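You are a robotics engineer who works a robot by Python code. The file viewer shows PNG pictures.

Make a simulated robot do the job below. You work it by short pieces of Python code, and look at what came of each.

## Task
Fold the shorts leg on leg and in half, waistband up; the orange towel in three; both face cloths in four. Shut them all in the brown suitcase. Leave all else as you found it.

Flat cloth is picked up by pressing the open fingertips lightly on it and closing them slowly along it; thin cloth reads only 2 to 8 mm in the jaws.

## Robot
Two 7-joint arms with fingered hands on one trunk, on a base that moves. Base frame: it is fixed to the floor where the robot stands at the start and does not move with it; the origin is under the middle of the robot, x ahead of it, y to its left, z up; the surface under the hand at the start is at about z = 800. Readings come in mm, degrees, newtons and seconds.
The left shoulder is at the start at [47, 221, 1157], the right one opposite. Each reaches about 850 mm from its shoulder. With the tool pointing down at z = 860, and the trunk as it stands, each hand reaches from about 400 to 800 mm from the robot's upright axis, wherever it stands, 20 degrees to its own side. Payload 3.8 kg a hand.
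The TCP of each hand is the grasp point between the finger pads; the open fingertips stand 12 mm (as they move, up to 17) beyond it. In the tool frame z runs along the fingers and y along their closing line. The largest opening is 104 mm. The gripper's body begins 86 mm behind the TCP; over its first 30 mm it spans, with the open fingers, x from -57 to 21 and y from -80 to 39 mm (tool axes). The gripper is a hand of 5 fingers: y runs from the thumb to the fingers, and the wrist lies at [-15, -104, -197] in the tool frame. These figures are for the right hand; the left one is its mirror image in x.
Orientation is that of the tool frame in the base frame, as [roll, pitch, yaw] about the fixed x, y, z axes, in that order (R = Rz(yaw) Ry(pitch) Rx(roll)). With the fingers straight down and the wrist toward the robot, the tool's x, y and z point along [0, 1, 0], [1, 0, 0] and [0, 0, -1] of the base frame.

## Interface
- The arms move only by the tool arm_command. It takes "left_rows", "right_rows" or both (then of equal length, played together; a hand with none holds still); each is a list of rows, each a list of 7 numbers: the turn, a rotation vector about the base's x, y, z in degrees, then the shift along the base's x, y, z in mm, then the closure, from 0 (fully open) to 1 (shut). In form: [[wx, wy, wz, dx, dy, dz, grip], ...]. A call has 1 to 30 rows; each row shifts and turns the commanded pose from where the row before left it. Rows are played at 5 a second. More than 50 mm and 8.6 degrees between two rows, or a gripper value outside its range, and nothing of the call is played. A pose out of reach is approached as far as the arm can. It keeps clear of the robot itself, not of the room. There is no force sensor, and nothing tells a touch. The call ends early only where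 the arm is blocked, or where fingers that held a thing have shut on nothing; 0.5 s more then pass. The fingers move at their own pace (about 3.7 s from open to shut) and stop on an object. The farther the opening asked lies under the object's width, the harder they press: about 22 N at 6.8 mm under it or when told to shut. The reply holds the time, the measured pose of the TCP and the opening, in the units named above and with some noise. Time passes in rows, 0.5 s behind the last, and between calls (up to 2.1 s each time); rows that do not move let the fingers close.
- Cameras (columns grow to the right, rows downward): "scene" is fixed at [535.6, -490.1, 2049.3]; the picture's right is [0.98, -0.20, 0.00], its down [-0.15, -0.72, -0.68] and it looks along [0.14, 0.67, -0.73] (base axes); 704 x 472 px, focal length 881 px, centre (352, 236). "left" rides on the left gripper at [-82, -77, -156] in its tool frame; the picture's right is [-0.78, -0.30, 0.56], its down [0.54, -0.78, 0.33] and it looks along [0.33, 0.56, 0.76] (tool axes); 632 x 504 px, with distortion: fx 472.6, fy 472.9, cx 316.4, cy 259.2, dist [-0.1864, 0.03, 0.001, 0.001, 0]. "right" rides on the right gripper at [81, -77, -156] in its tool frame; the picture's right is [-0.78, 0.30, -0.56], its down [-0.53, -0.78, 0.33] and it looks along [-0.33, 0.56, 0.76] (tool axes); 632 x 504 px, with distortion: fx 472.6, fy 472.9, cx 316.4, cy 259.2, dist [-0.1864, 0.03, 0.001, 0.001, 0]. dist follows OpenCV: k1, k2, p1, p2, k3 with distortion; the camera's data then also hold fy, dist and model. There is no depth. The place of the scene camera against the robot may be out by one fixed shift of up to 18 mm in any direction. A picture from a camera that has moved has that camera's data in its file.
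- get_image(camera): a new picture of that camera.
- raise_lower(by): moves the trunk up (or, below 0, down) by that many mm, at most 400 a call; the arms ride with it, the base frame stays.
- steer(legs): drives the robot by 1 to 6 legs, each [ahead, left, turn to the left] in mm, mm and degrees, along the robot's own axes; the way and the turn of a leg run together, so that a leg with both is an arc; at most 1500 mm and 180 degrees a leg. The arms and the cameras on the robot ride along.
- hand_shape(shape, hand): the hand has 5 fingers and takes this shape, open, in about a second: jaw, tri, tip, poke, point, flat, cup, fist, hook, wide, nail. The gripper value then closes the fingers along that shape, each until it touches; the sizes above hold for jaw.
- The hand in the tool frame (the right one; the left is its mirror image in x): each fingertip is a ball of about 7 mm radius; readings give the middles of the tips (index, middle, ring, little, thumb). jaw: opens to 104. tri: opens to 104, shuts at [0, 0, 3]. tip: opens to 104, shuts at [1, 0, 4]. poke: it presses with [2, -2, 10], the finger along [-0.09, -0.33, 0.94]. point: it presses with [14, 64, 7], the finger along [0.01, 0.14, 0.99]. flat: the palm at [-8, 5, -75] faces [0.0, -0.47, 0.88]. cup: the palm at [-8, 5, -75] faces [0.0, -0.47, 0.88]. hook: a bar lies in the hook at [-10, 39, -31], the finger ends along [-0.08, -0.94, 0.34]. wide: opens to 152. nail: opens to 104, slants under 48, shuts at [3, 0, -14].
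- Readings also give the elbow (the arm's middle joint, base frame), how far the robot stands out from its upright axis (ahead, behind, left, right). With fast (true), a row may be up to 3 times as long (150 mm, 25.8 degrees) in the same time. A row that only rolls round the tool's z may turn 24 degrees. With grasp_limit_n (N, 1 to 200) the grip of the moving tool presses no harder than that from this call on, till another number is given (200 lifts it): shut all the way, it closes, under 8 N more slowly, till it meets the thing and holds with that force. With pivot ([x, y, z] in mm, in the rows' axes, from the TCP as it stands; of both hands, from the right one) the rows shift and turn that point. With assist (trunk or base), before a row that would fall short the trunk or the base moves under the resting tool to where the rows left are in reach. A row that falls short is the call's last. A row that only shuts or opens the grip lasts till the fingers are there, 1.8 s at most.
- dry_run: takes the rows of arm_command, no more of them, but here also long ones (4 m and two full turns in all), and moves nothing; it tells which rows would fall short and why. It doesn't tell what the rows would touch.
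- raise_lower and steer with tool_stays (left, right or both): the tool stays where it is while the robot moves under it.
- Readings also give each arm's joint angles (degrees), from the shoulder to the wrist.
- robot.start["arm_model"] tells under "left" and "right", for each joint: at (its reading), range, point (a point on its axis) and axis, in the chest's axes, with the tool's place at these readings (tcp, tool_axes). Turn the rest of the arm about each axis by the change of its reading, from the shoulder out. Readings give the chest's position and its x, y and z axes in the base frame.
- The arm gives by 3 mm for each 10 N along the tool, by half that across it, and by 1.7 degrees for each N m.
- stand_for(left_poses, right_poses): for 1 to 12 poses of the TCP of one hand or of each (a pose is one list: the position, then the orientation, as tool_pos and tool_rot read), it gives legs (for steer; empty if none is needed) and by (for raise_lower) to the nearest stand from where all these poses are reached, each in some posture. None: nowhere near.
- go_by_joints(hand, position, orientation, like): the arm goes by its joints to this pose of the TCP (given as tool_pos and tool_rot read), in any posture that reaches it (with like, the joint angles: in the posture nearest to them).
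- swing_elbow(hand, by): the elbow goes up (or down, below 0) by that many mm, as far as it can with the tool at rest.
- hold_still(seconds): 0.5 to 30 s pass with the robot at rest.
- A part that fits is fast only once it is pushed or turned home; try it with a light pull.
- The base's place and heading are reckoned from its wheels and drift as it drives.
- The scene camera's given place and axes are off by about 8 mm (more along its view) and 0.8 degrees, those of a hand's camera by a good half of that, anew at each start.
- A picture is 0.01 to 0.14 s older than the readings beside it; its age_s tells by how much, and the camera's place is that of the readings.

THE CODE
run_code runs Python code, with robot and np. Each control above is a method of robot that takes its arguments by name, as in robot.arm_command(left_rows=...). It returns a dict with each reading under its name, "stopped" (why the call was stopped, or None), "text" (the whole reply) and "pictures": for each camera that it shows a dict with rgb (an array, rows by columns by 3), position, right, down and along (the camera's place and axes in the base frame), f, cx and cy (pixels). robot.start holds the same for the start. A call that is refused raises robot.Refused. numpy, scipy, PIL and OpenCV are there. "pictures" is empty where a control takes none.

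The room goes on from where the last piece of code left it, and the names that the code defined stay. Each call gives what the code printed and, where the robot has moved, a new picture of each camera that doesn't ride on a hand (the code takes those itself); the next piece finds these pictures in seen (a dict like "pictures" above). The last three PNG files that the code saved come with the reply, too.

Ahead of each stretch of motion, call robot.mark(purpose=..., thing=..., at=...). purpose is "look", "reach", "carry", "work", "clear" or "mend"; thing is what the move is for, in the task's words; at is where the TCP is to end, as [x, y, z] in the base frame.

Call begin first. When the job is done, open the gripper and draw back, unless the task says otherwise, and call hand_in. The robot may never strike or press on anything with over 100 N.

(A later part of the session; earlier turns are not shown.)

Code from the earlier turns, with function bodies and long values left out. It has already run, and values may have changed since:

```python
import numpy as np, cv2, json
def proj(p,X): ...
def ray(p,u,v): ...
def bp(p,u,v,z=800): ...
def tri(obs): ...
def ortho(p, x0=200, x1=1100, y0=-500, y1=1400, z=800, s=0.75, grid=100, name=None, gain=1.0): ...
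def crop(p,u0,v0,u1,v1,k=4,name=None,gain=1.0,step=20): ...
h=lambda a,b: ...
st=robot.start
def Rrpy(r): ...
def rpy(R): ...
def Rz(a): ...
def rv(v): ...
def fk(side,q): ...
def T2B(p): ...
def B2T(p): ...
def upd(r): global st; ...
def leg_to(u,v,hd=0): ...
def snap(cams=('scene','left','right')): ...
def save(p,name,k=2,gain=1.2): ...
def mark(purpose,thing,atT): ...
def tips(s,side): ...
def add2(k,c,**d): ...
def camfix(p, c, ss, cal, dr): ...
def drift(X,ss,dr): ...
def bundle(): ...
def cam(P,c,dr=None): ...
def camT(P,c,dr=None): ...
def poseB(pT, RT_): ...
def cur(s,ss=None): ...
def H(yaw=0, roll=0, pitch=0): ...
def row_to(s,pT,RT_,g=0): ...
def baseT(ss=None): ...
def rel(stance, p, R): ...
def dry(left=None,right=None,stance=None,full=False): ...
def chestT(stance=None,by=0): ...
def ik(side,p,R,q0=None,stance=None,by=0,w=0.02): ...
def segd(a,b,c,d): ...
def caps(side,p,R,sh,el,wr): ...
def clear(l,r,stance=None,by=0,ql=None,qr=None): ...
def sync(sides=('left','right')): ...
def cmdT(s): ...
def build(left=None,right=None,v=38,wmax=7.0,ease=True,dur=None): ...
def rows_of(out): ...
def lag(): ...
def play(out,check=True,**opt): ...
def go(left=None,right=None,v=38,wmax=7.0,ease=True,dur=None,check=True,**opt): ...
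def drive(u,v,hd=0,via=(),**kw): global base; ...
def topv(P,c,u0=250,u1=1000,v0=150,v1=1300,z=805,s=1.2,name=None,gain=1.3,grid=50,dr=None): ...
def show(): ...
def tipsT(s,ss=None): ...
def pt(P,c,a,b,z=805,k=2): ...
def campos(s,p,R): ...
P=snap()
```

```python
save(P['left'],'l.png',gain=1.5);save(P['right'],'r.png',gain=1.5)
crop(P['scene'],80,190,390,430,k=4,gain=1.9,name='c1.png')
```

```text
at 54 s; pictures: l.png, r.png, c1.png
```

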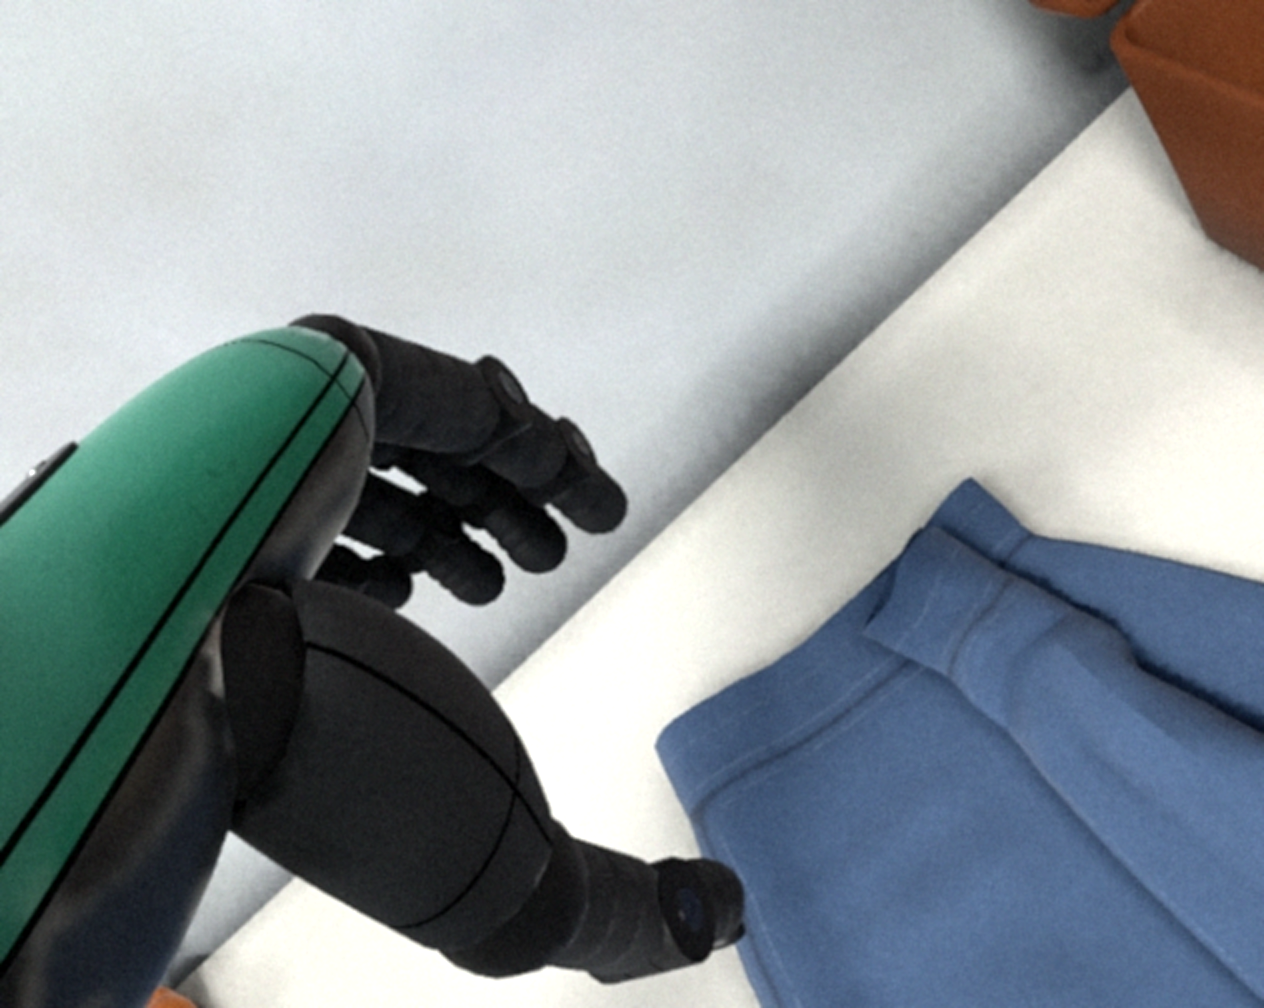

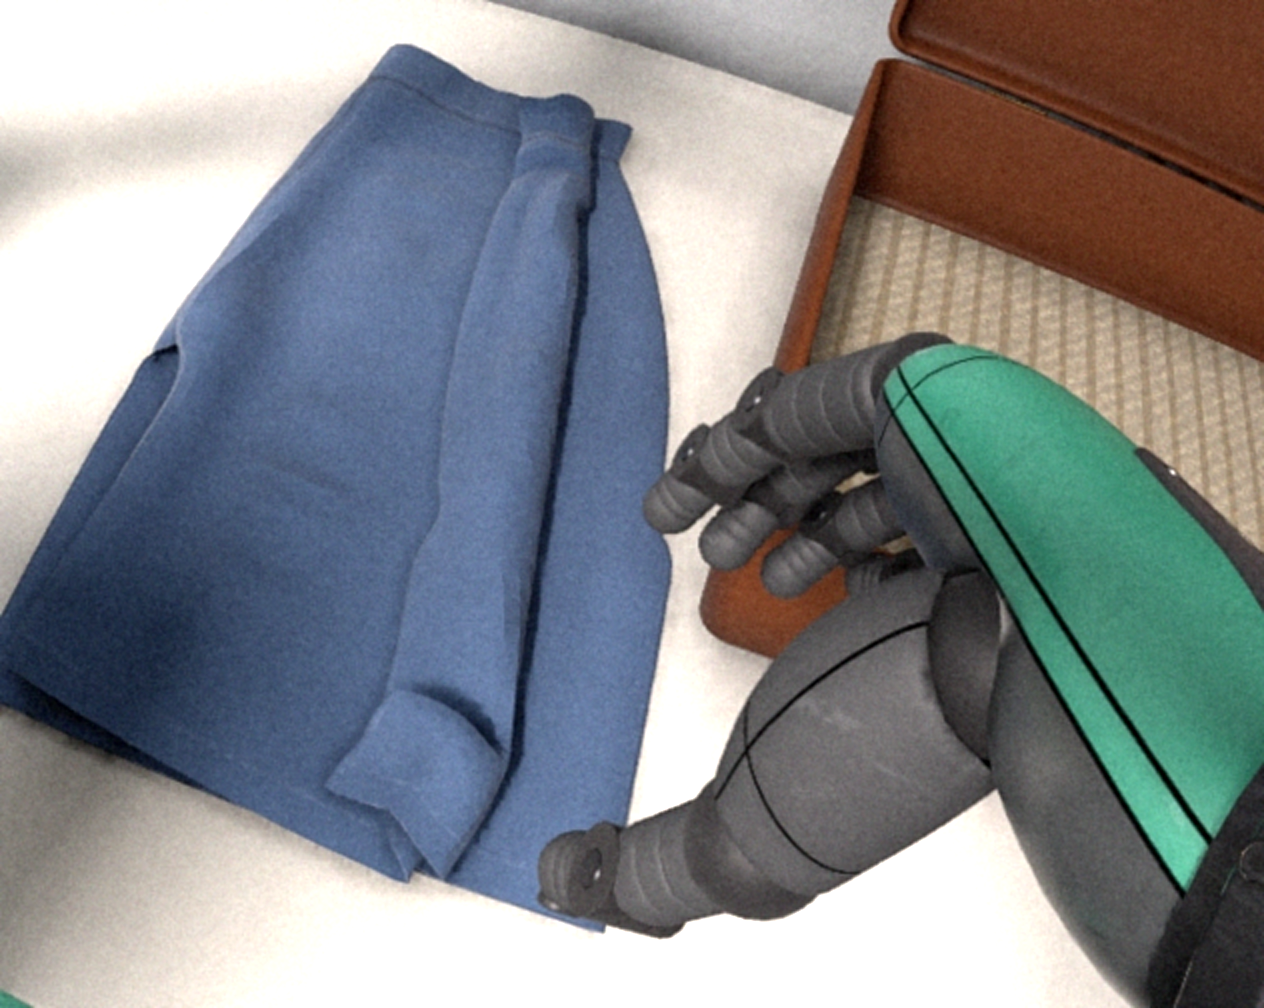

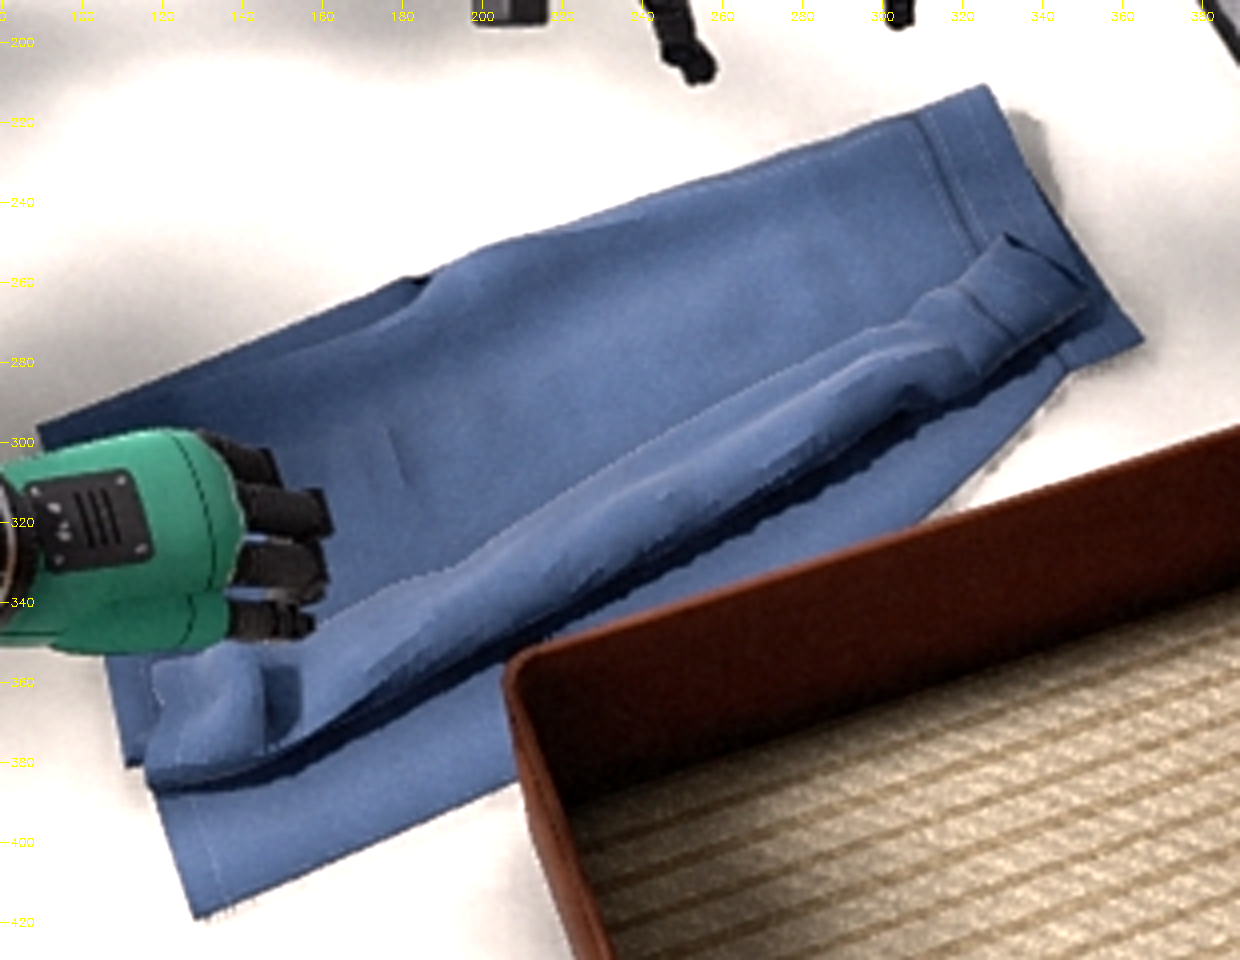

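```python
def tri2(P,**k):
    ob=[(camT(P,c),(a[0]+0.5)/2-0.5,(a[1]+0.5)/2-0.5) for c,a in k.items()];X,e=tri(ob);return X.round(1),e
print('waist corner',tri2(P,left=(865,630),scene=(662,496)),'hem corner',tri2(P,right=(327,786),scene=(236,711)),'foldtop',tri2(P,left=(657,745),right=(397,45),scene=(654,422)))
mark('mend','shorts',[795,365,822])
RS=H(0,-20,2.7);LS=H(-12,2,1.5)
go(left=[([790,500,880],LS,0.3),([795,497,835],LS,0.3),([795,497,821],LS,0.3)],right=[([445,385,915],H(0,-10,2),0.3),([455,415,840],RS,0.3),([455,415,823],RS,0.3)],v=[38,35,10])
print(tipsT('left').round(1),tipsT('right').round(1))
P=snap();save(P['left'],'l.png',gain=1.5);save(P['right'],'r.png',gain=1.5)
```

```text
waist corner (array([836.9, 469.9, 827.7]), [array([0.4, 0.2]), array([ 0.1, -0.1])]) hem corner (array([412.4, 381.4, 819.3]), [array([ 0. , -0.7]), array([-0.2,  0.2])]) foldtop (array([869.7, 575.4, 818.1]), [array([ 2.2, -3.6]), array([-1.9,  0.3]), array([-0.4, -0.5])])
ok lag {'left': [0.6, -0.4, 0.1], 'right': [-0.6, -0.3, 0.1]} w 73.0 73.0 t 57.1
[[837.  481.8 817.9]
 [841.1 497.9 818.7]
 [843.  515.5 822.6]
 [848.  528.6 837.7]
 [752.8 505.5 816.9]] [[496.4 419.3 819.3]
 [497.5 403.8 825.3]
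 [495.3 389.1 834.7]
 [495.1 379.5 850.3]
 [411.3 412.8 818.5]]
at 57 s; pictures: scene, l.png, r.png
```

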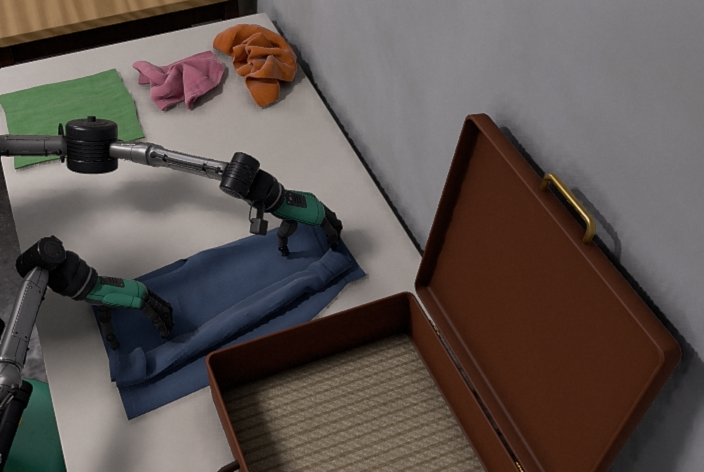

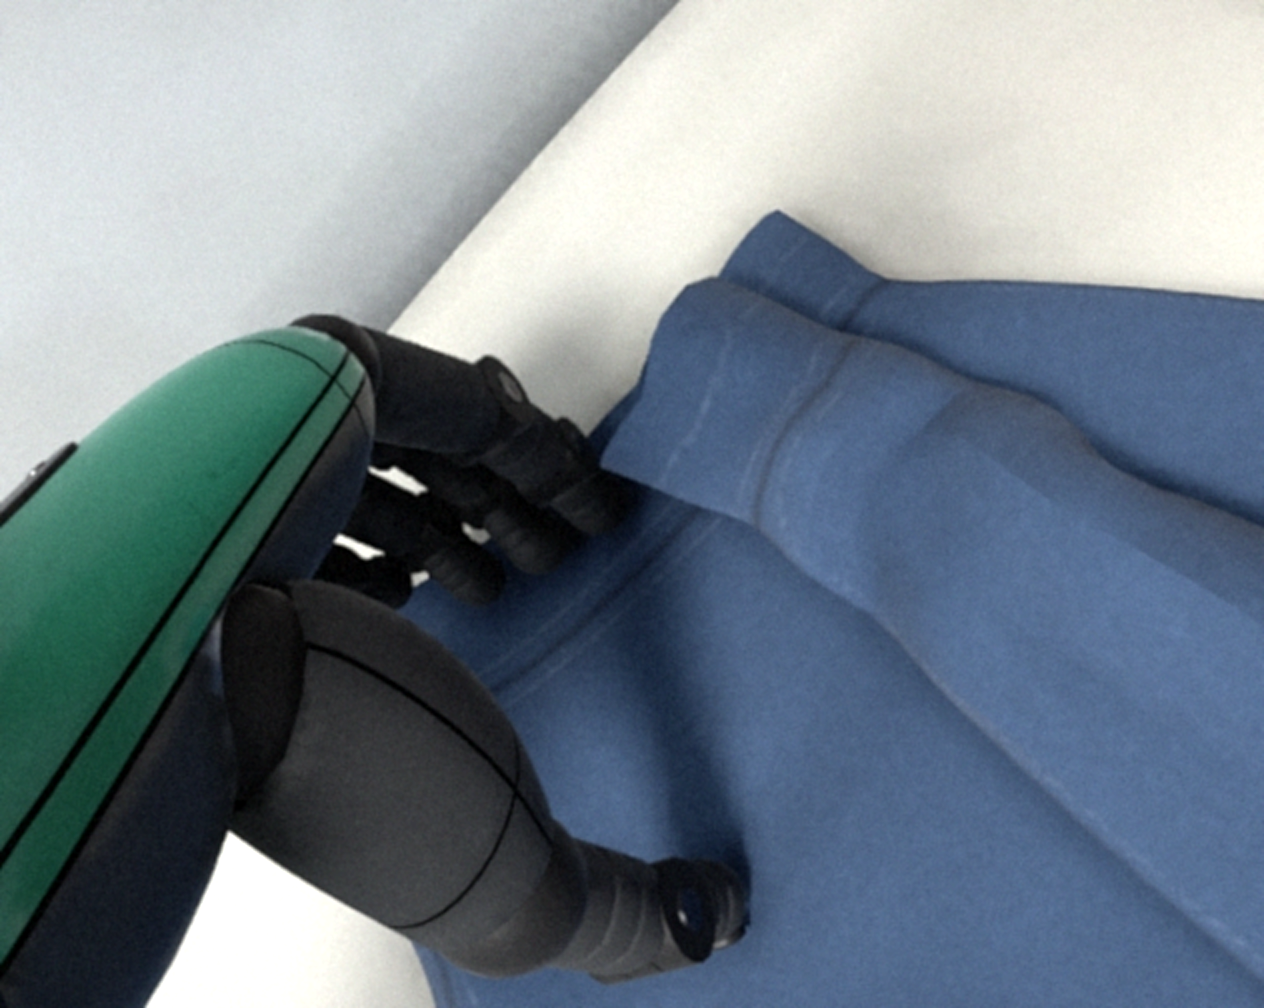

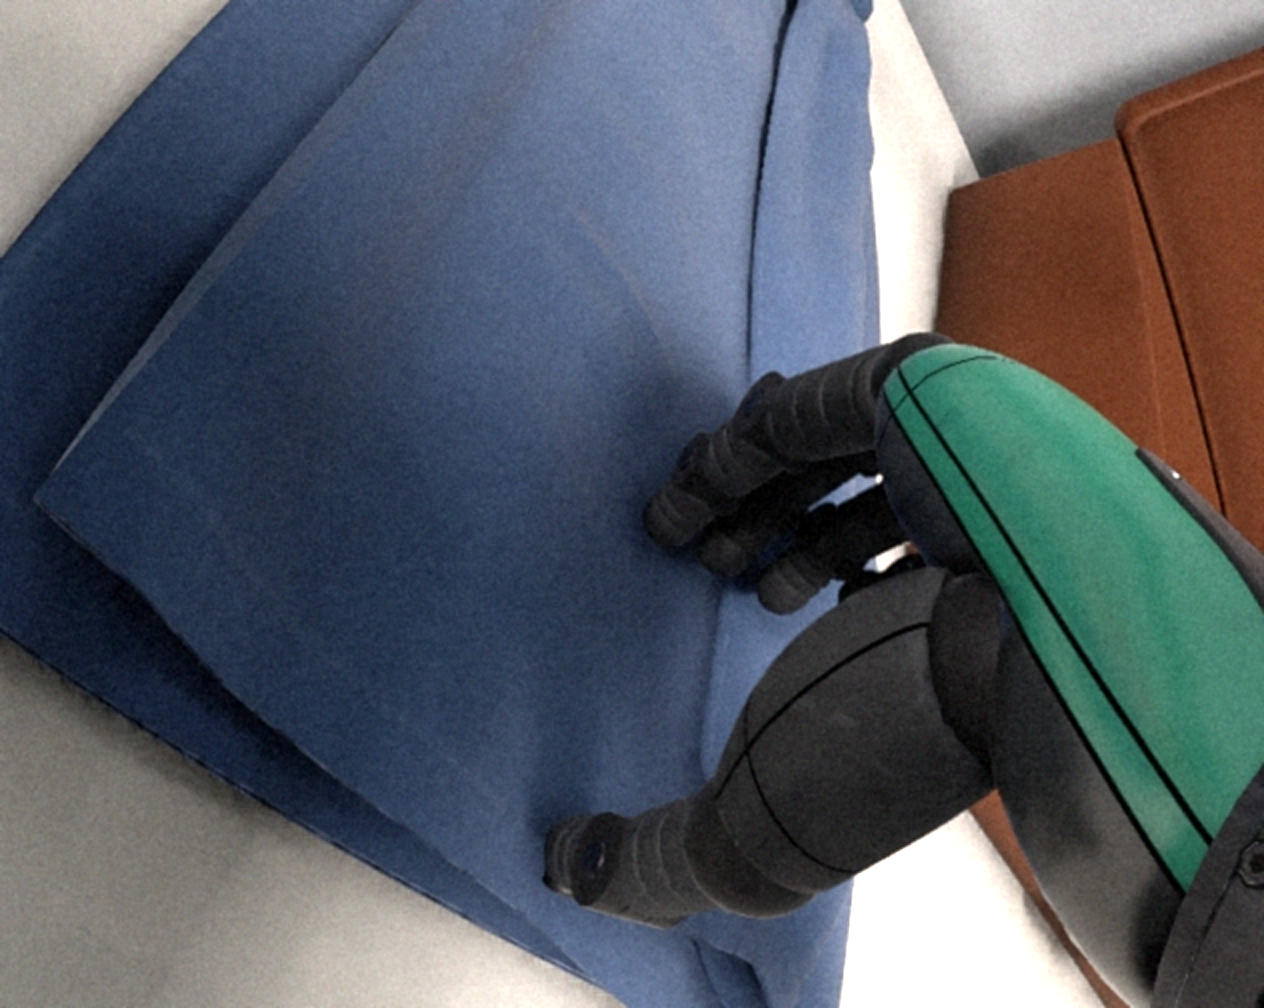

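```python
show()
go(left=[([785,462,821],)],right=[([467,368,822],)],v=12)
P=snap();save(P['left'],'l.png',gain=1.5);save(P['right'],'r.png',gain=1.5)
crop(P['scene'],80,190,390,430,k=4,gain=1.9,name='c1.png')
```

```text
left T [795.6 496.6 821.1] rpyT [178.4  -2.   77.9] w 73.0 elbowT [474. 769. 959.] q [92, 22, -59, 57, 37, -74, 41]
right T [454.4 414.7 823.1] rpyT [177.3  19.8  90. ] w 73.0 elbowT [183. 178. 989.] q [101, 32, -86, 124, -138, 92, -123]
base [ 10.6 647.3 -25.1] chest z 1030.0 travel [-113.0, 343.0] t 57.1
ok lag {'left': [0.2, -0.6, 0.4], 'right': [-0.2, 0.1, 0.4]} w 73.0 50.9 t 59.1
at 59 s; pictures: scene, l.png, r.png, c1.png
```

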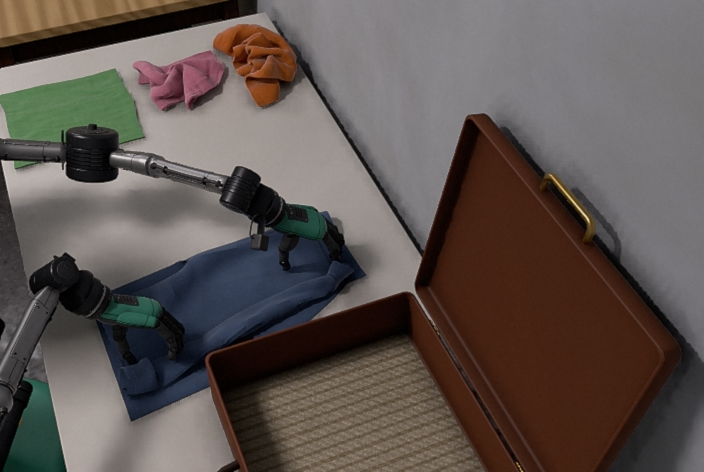

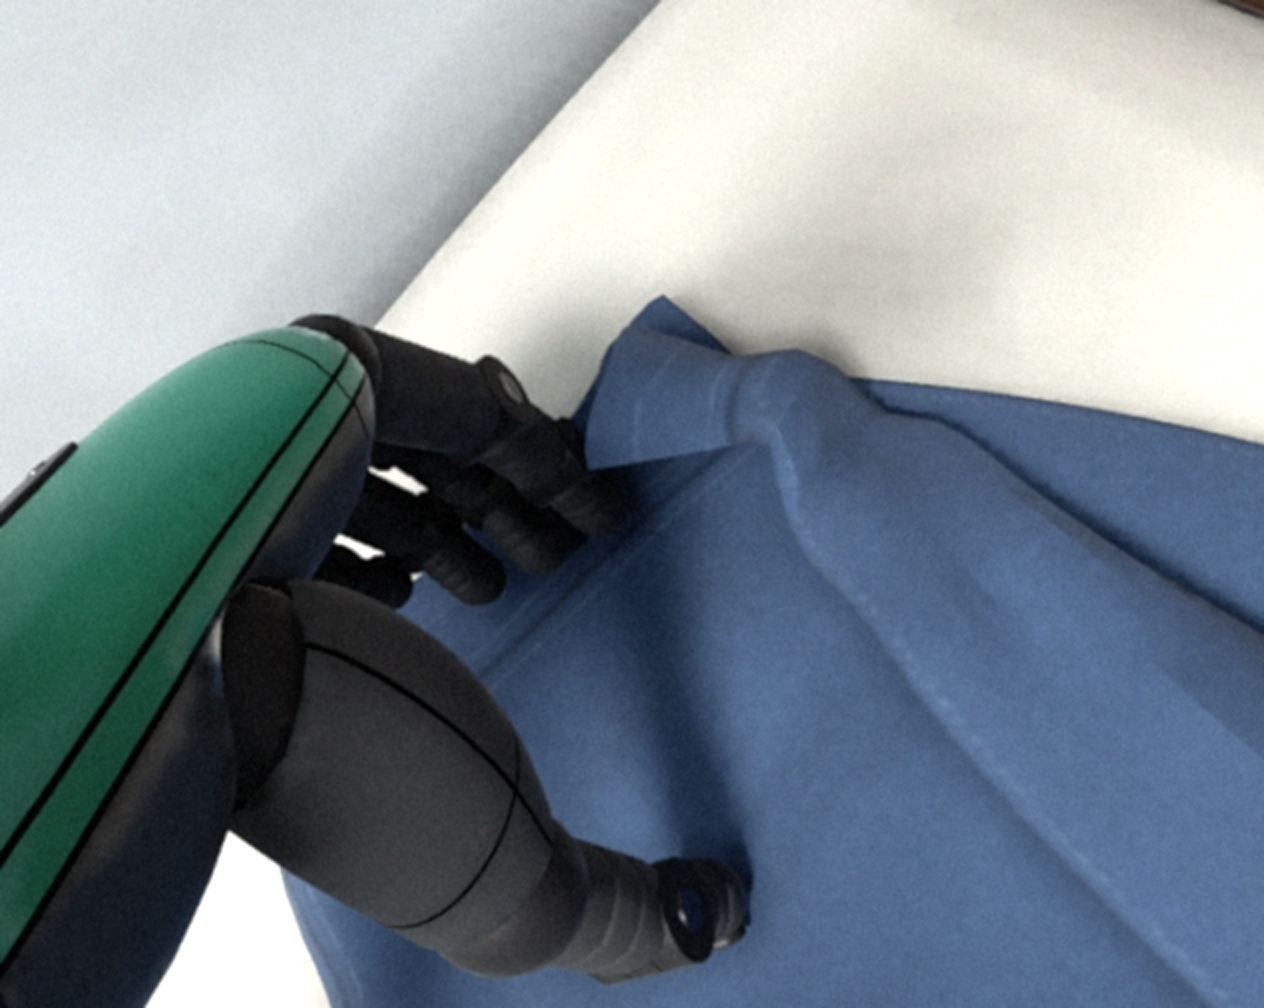

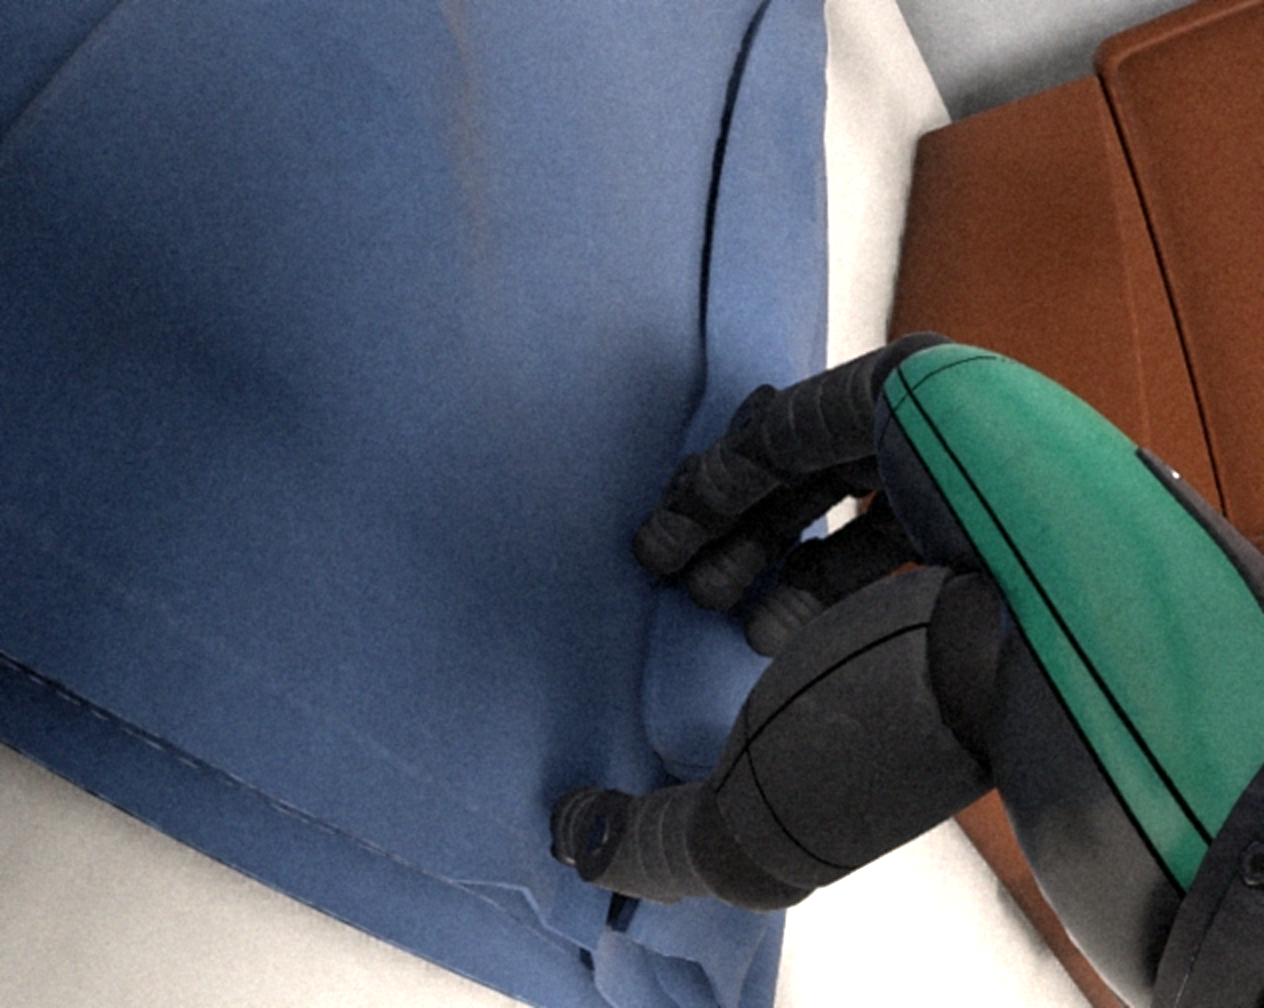

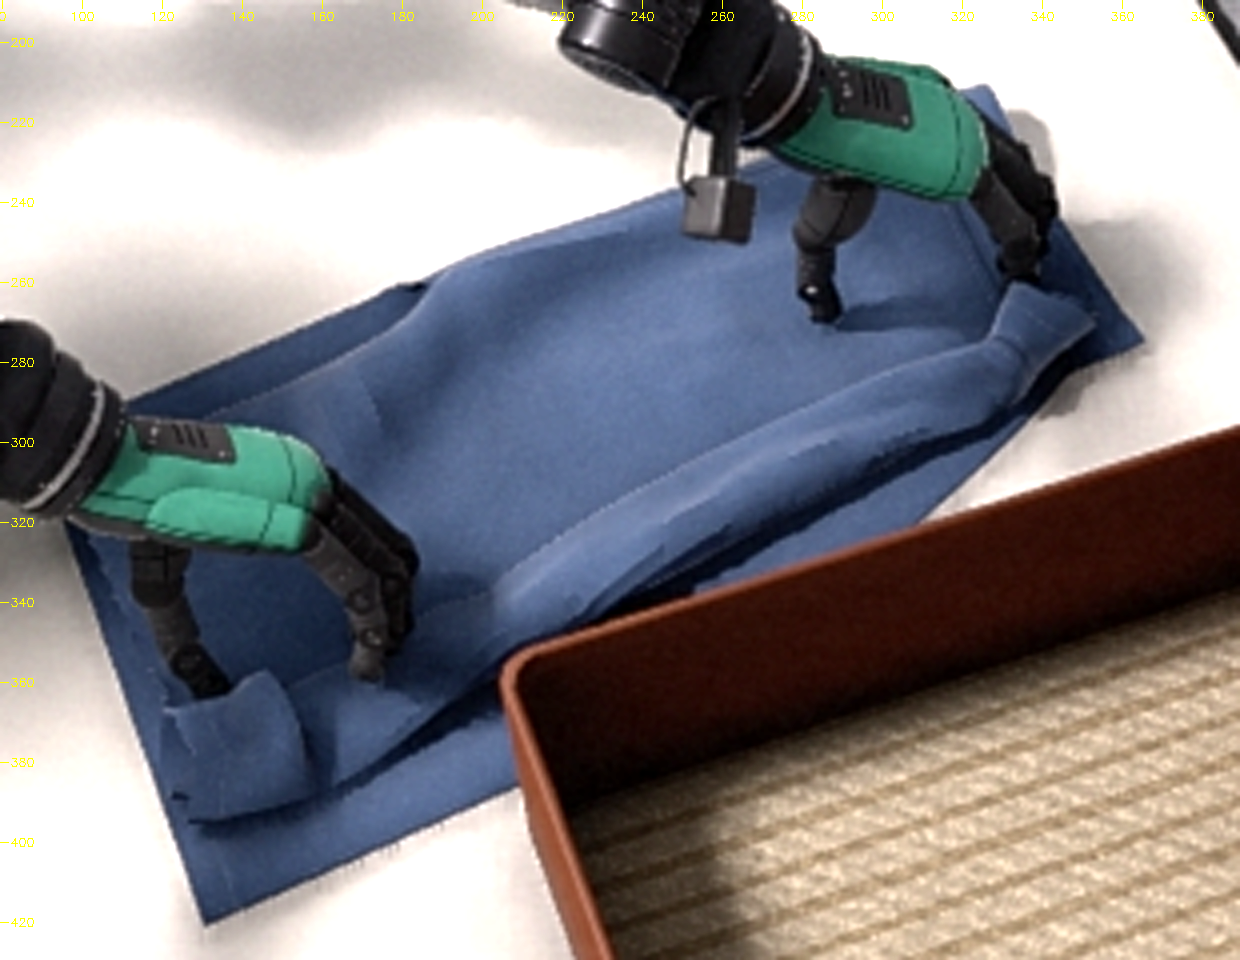

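```python
print(st['right_fingertips'],st['left_fingertips']);print(tipsT('right').round(1))
topv(P,'scene',u0=300,u1=1000,v0=200,v1=800,z=810,s=1.5,name='o2.png',gain=1.8)
topv(P,'right',u0=350,u1=750,v0=250,v1=650,z=812,s=2,name='o1.png',gain=1.6)
```

```text
[[5.9, 31.7, 3.0], [-11.1, 31.7, 3.8], [-26.4, 27.3, 0.4], [-42.0, 29.0, -11.9], [1.4, -34.7, 4.2]] [[-5.9, 43.5, 4.2], [10.7, 44.2, 4.0], [28.4, 42.5, 0.7], [42.8, 45.0, -13.9], [-0.4, -43.8, 3.0]]
[[498.6 373.2 819. ]
 [498.7 356.9 824. ]
 [494.1 343.6 832.2]
 [495.3 333.1 849.1]
 [432.4 367.4 816.4]]
at 59 s; pictures: o2.png, o1.png
```

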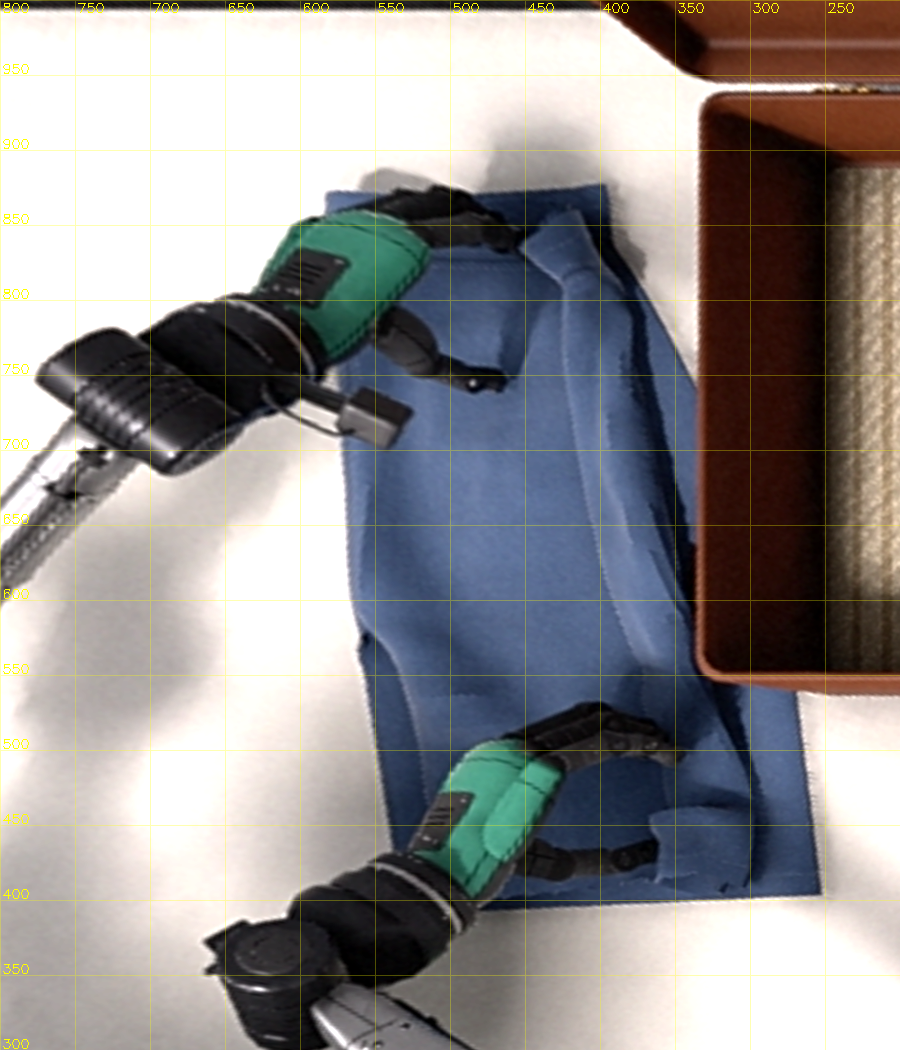

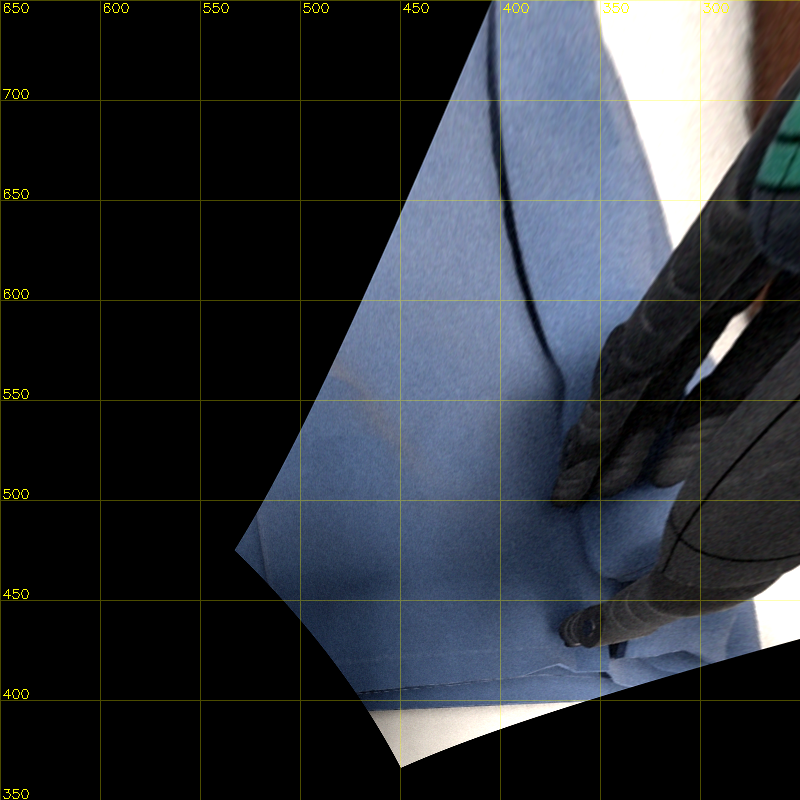

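```python
NS=(28,430,-8)
print(dry(left=[([785,462,821],LS),([780,365,821],LS)],right=[([540,450,850],H(20,0,1.5)),([540,480,821],H(20,0,1.5))],stance=NS))
mark('mend','shorts',[540,450,820])
go(right=[([465,372,858],H(0,-14,2.5),0.4),([535,445,850],H(20,0,1.5),0.45)],v=28)
drive(*NS,tool_stays='both')
show()
P=snap();save(P['left'],'l.png',gain=1.5);save(P['right'],'r.png',gain=1.5)
topv(P,'scene',u0=300,u1=1000,v0=200,v1=800,z=810,s=1.5,name='o2.png',gain=1.8)
```

```text
every row is in reach
ok lag {'left': [0.3, -0.5, 0.1], 'right': [0.4, 0.0, -0.3]} w 73.0 58.1 t 61.3
legs [[78.9, -204.1, 17.1]] base [ 22.9 425.7  -8.2] t 66.5
left T [783.9 460.2 820.5] rpyT [178.5  -2.2  78. ] w 73.0 elbowT [427. 692. 943.] q [88, 24, -57, 68, 42, -73, 31]
right T [533.4 442.4 849.9] rpyT [178.5  -0.2 109.9] w 58.1 elbowT [356.  76. 989.] q [100, 22, -79, 112, -126, 81, -119]
base [ 22.9 425.7  -8.2] chest z 1029.7 travel [-113.0, 343.0] t 66.5
at 66 s; pictures: scene, l.png, r.png, o2.png
```

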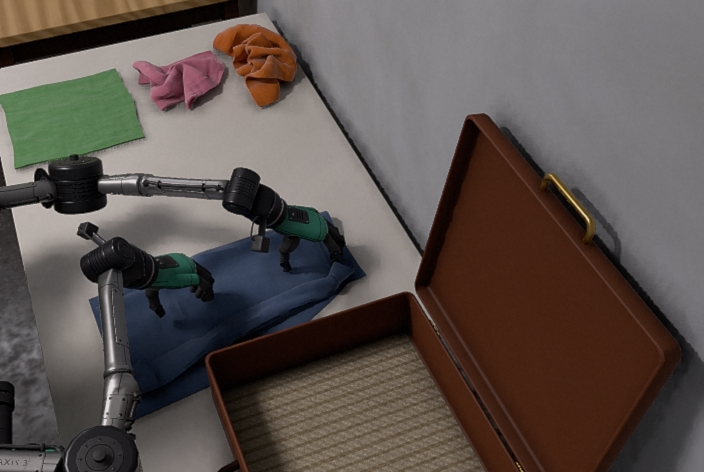

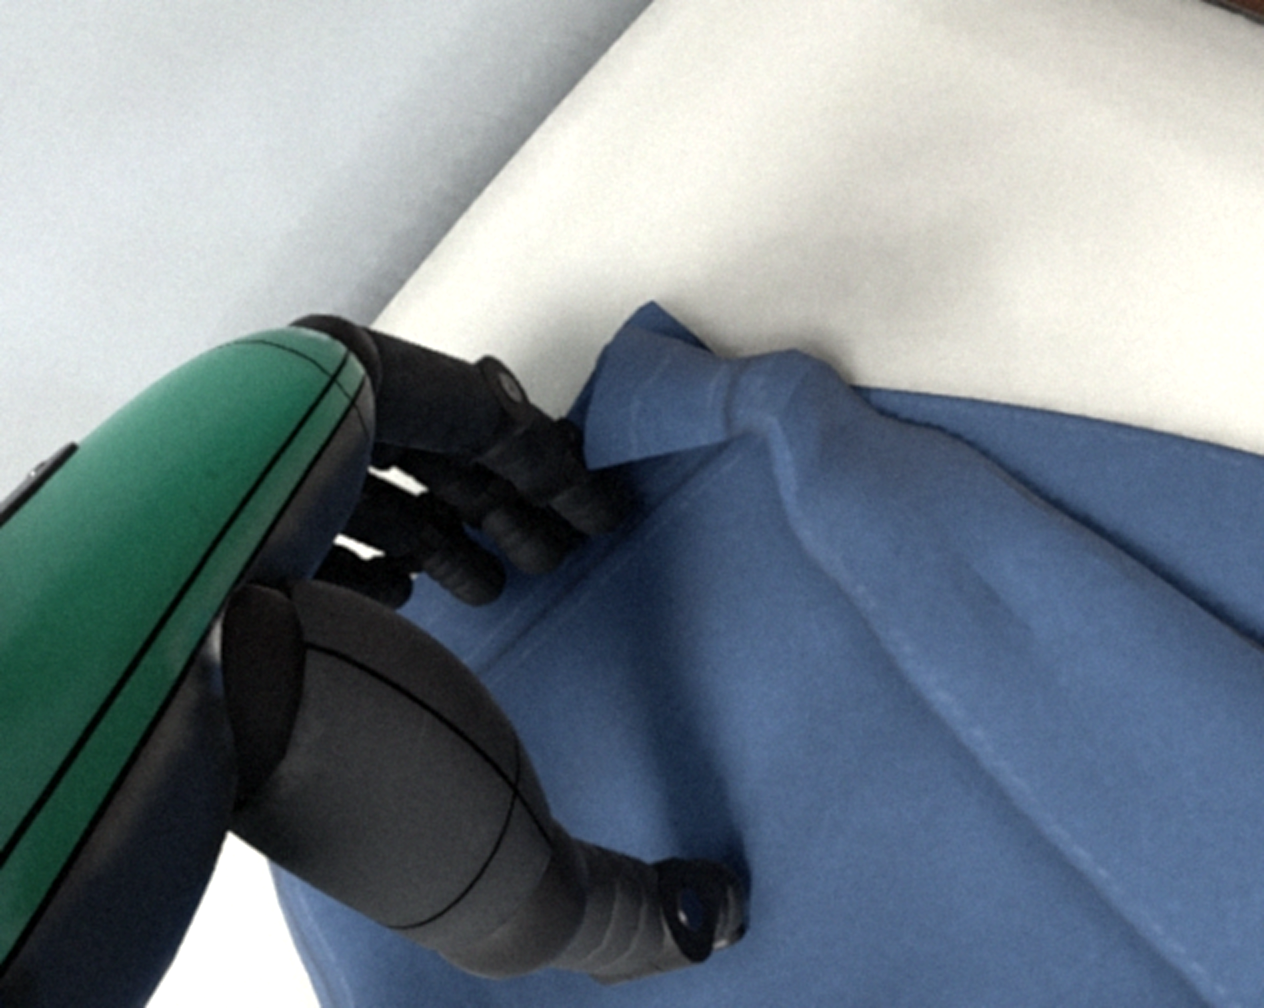

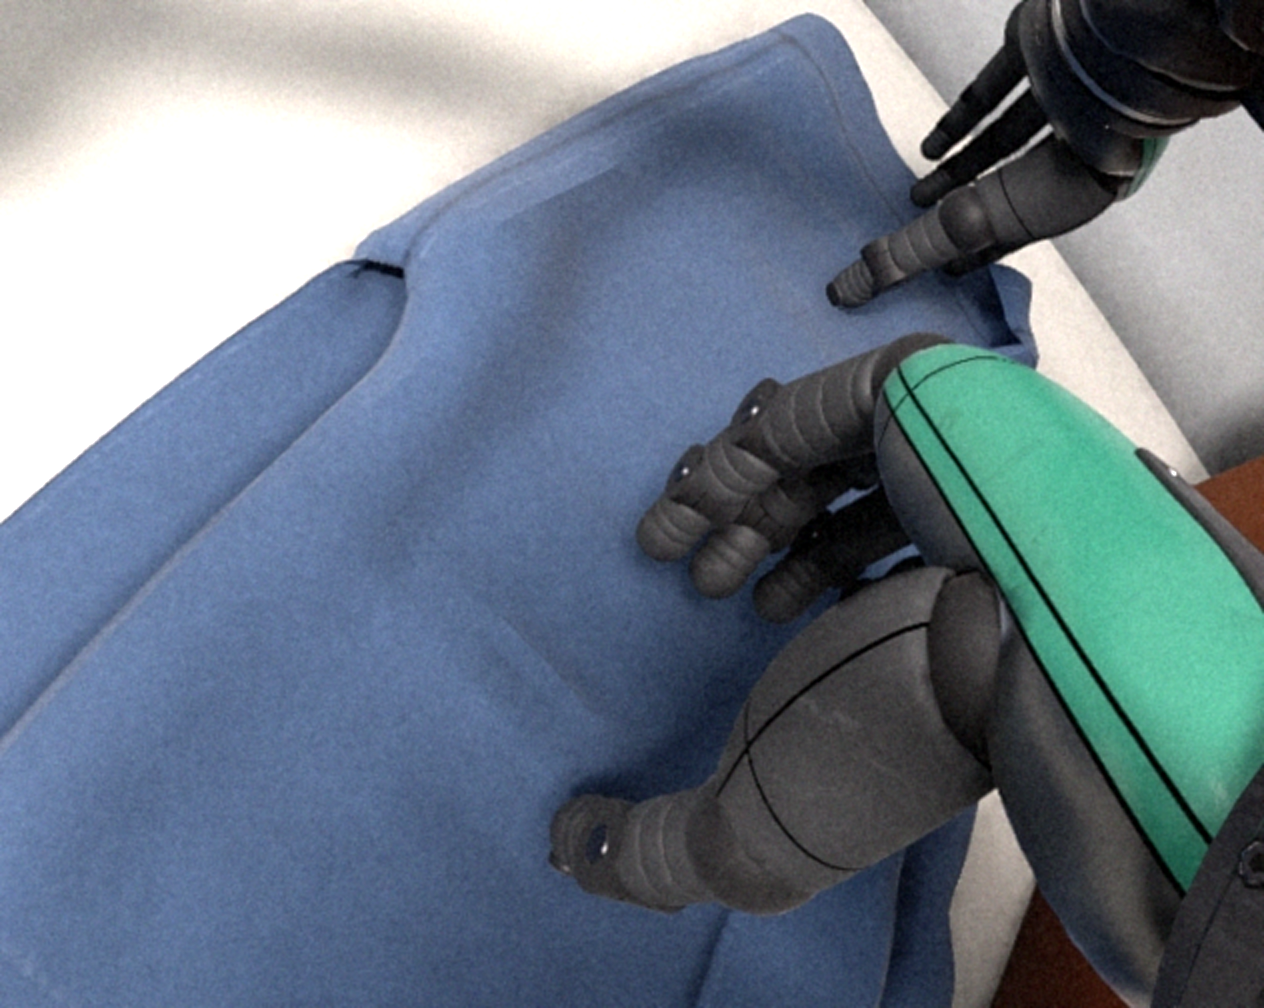

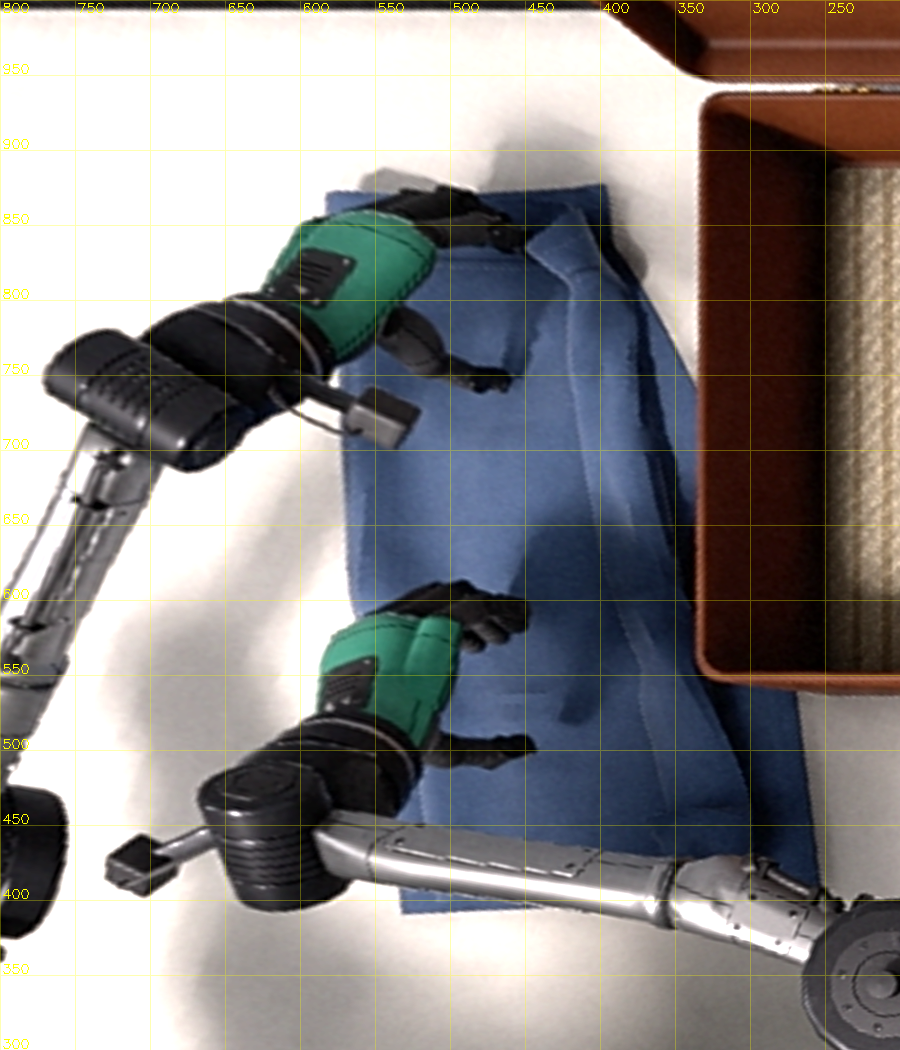

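```python
go(right=[([550,445,832],),([552,445,819],)],v=[20,8])
print(tipsT('right').round(1))
go(right=[([548,470,819],)],v=7)
print(tipsT('right').round(1))
P=snap();save(P['right'],'r.png',gain=1.5)
topv(P,'scene',u0=300,u1=1000,v0=200,v1=800,z=810,s=1.5,name='o2.png',gain=1.8)
```

```text
ok lag {'left': [-0.4, -0.0, 0.8], 'right': [-0.4, -0.0, 1.7]} w 73.0 58.9 t 67.5
[[582.3 462.4 817.4]
 [588.1 446.3 817.6]
 [595.  430.4 821.1]
 [601.8 416.4 833.3]
 [516.9 432.  816.8]]
ok lag {'left': [-0.4, -0.2, 0.5], 'right': [0.8, -1.6, 1.1]} w 73.0 56.2 t 68.9
[[581.4 486.2 818.2]
 [586.7 469.7 817.1]
 [592.2 453.8 820.5]
 [599.  439.8 832.7]
 [515.9 456.3 816.1]]
at 69 s; pictures: scene, r.png, o2.png
```

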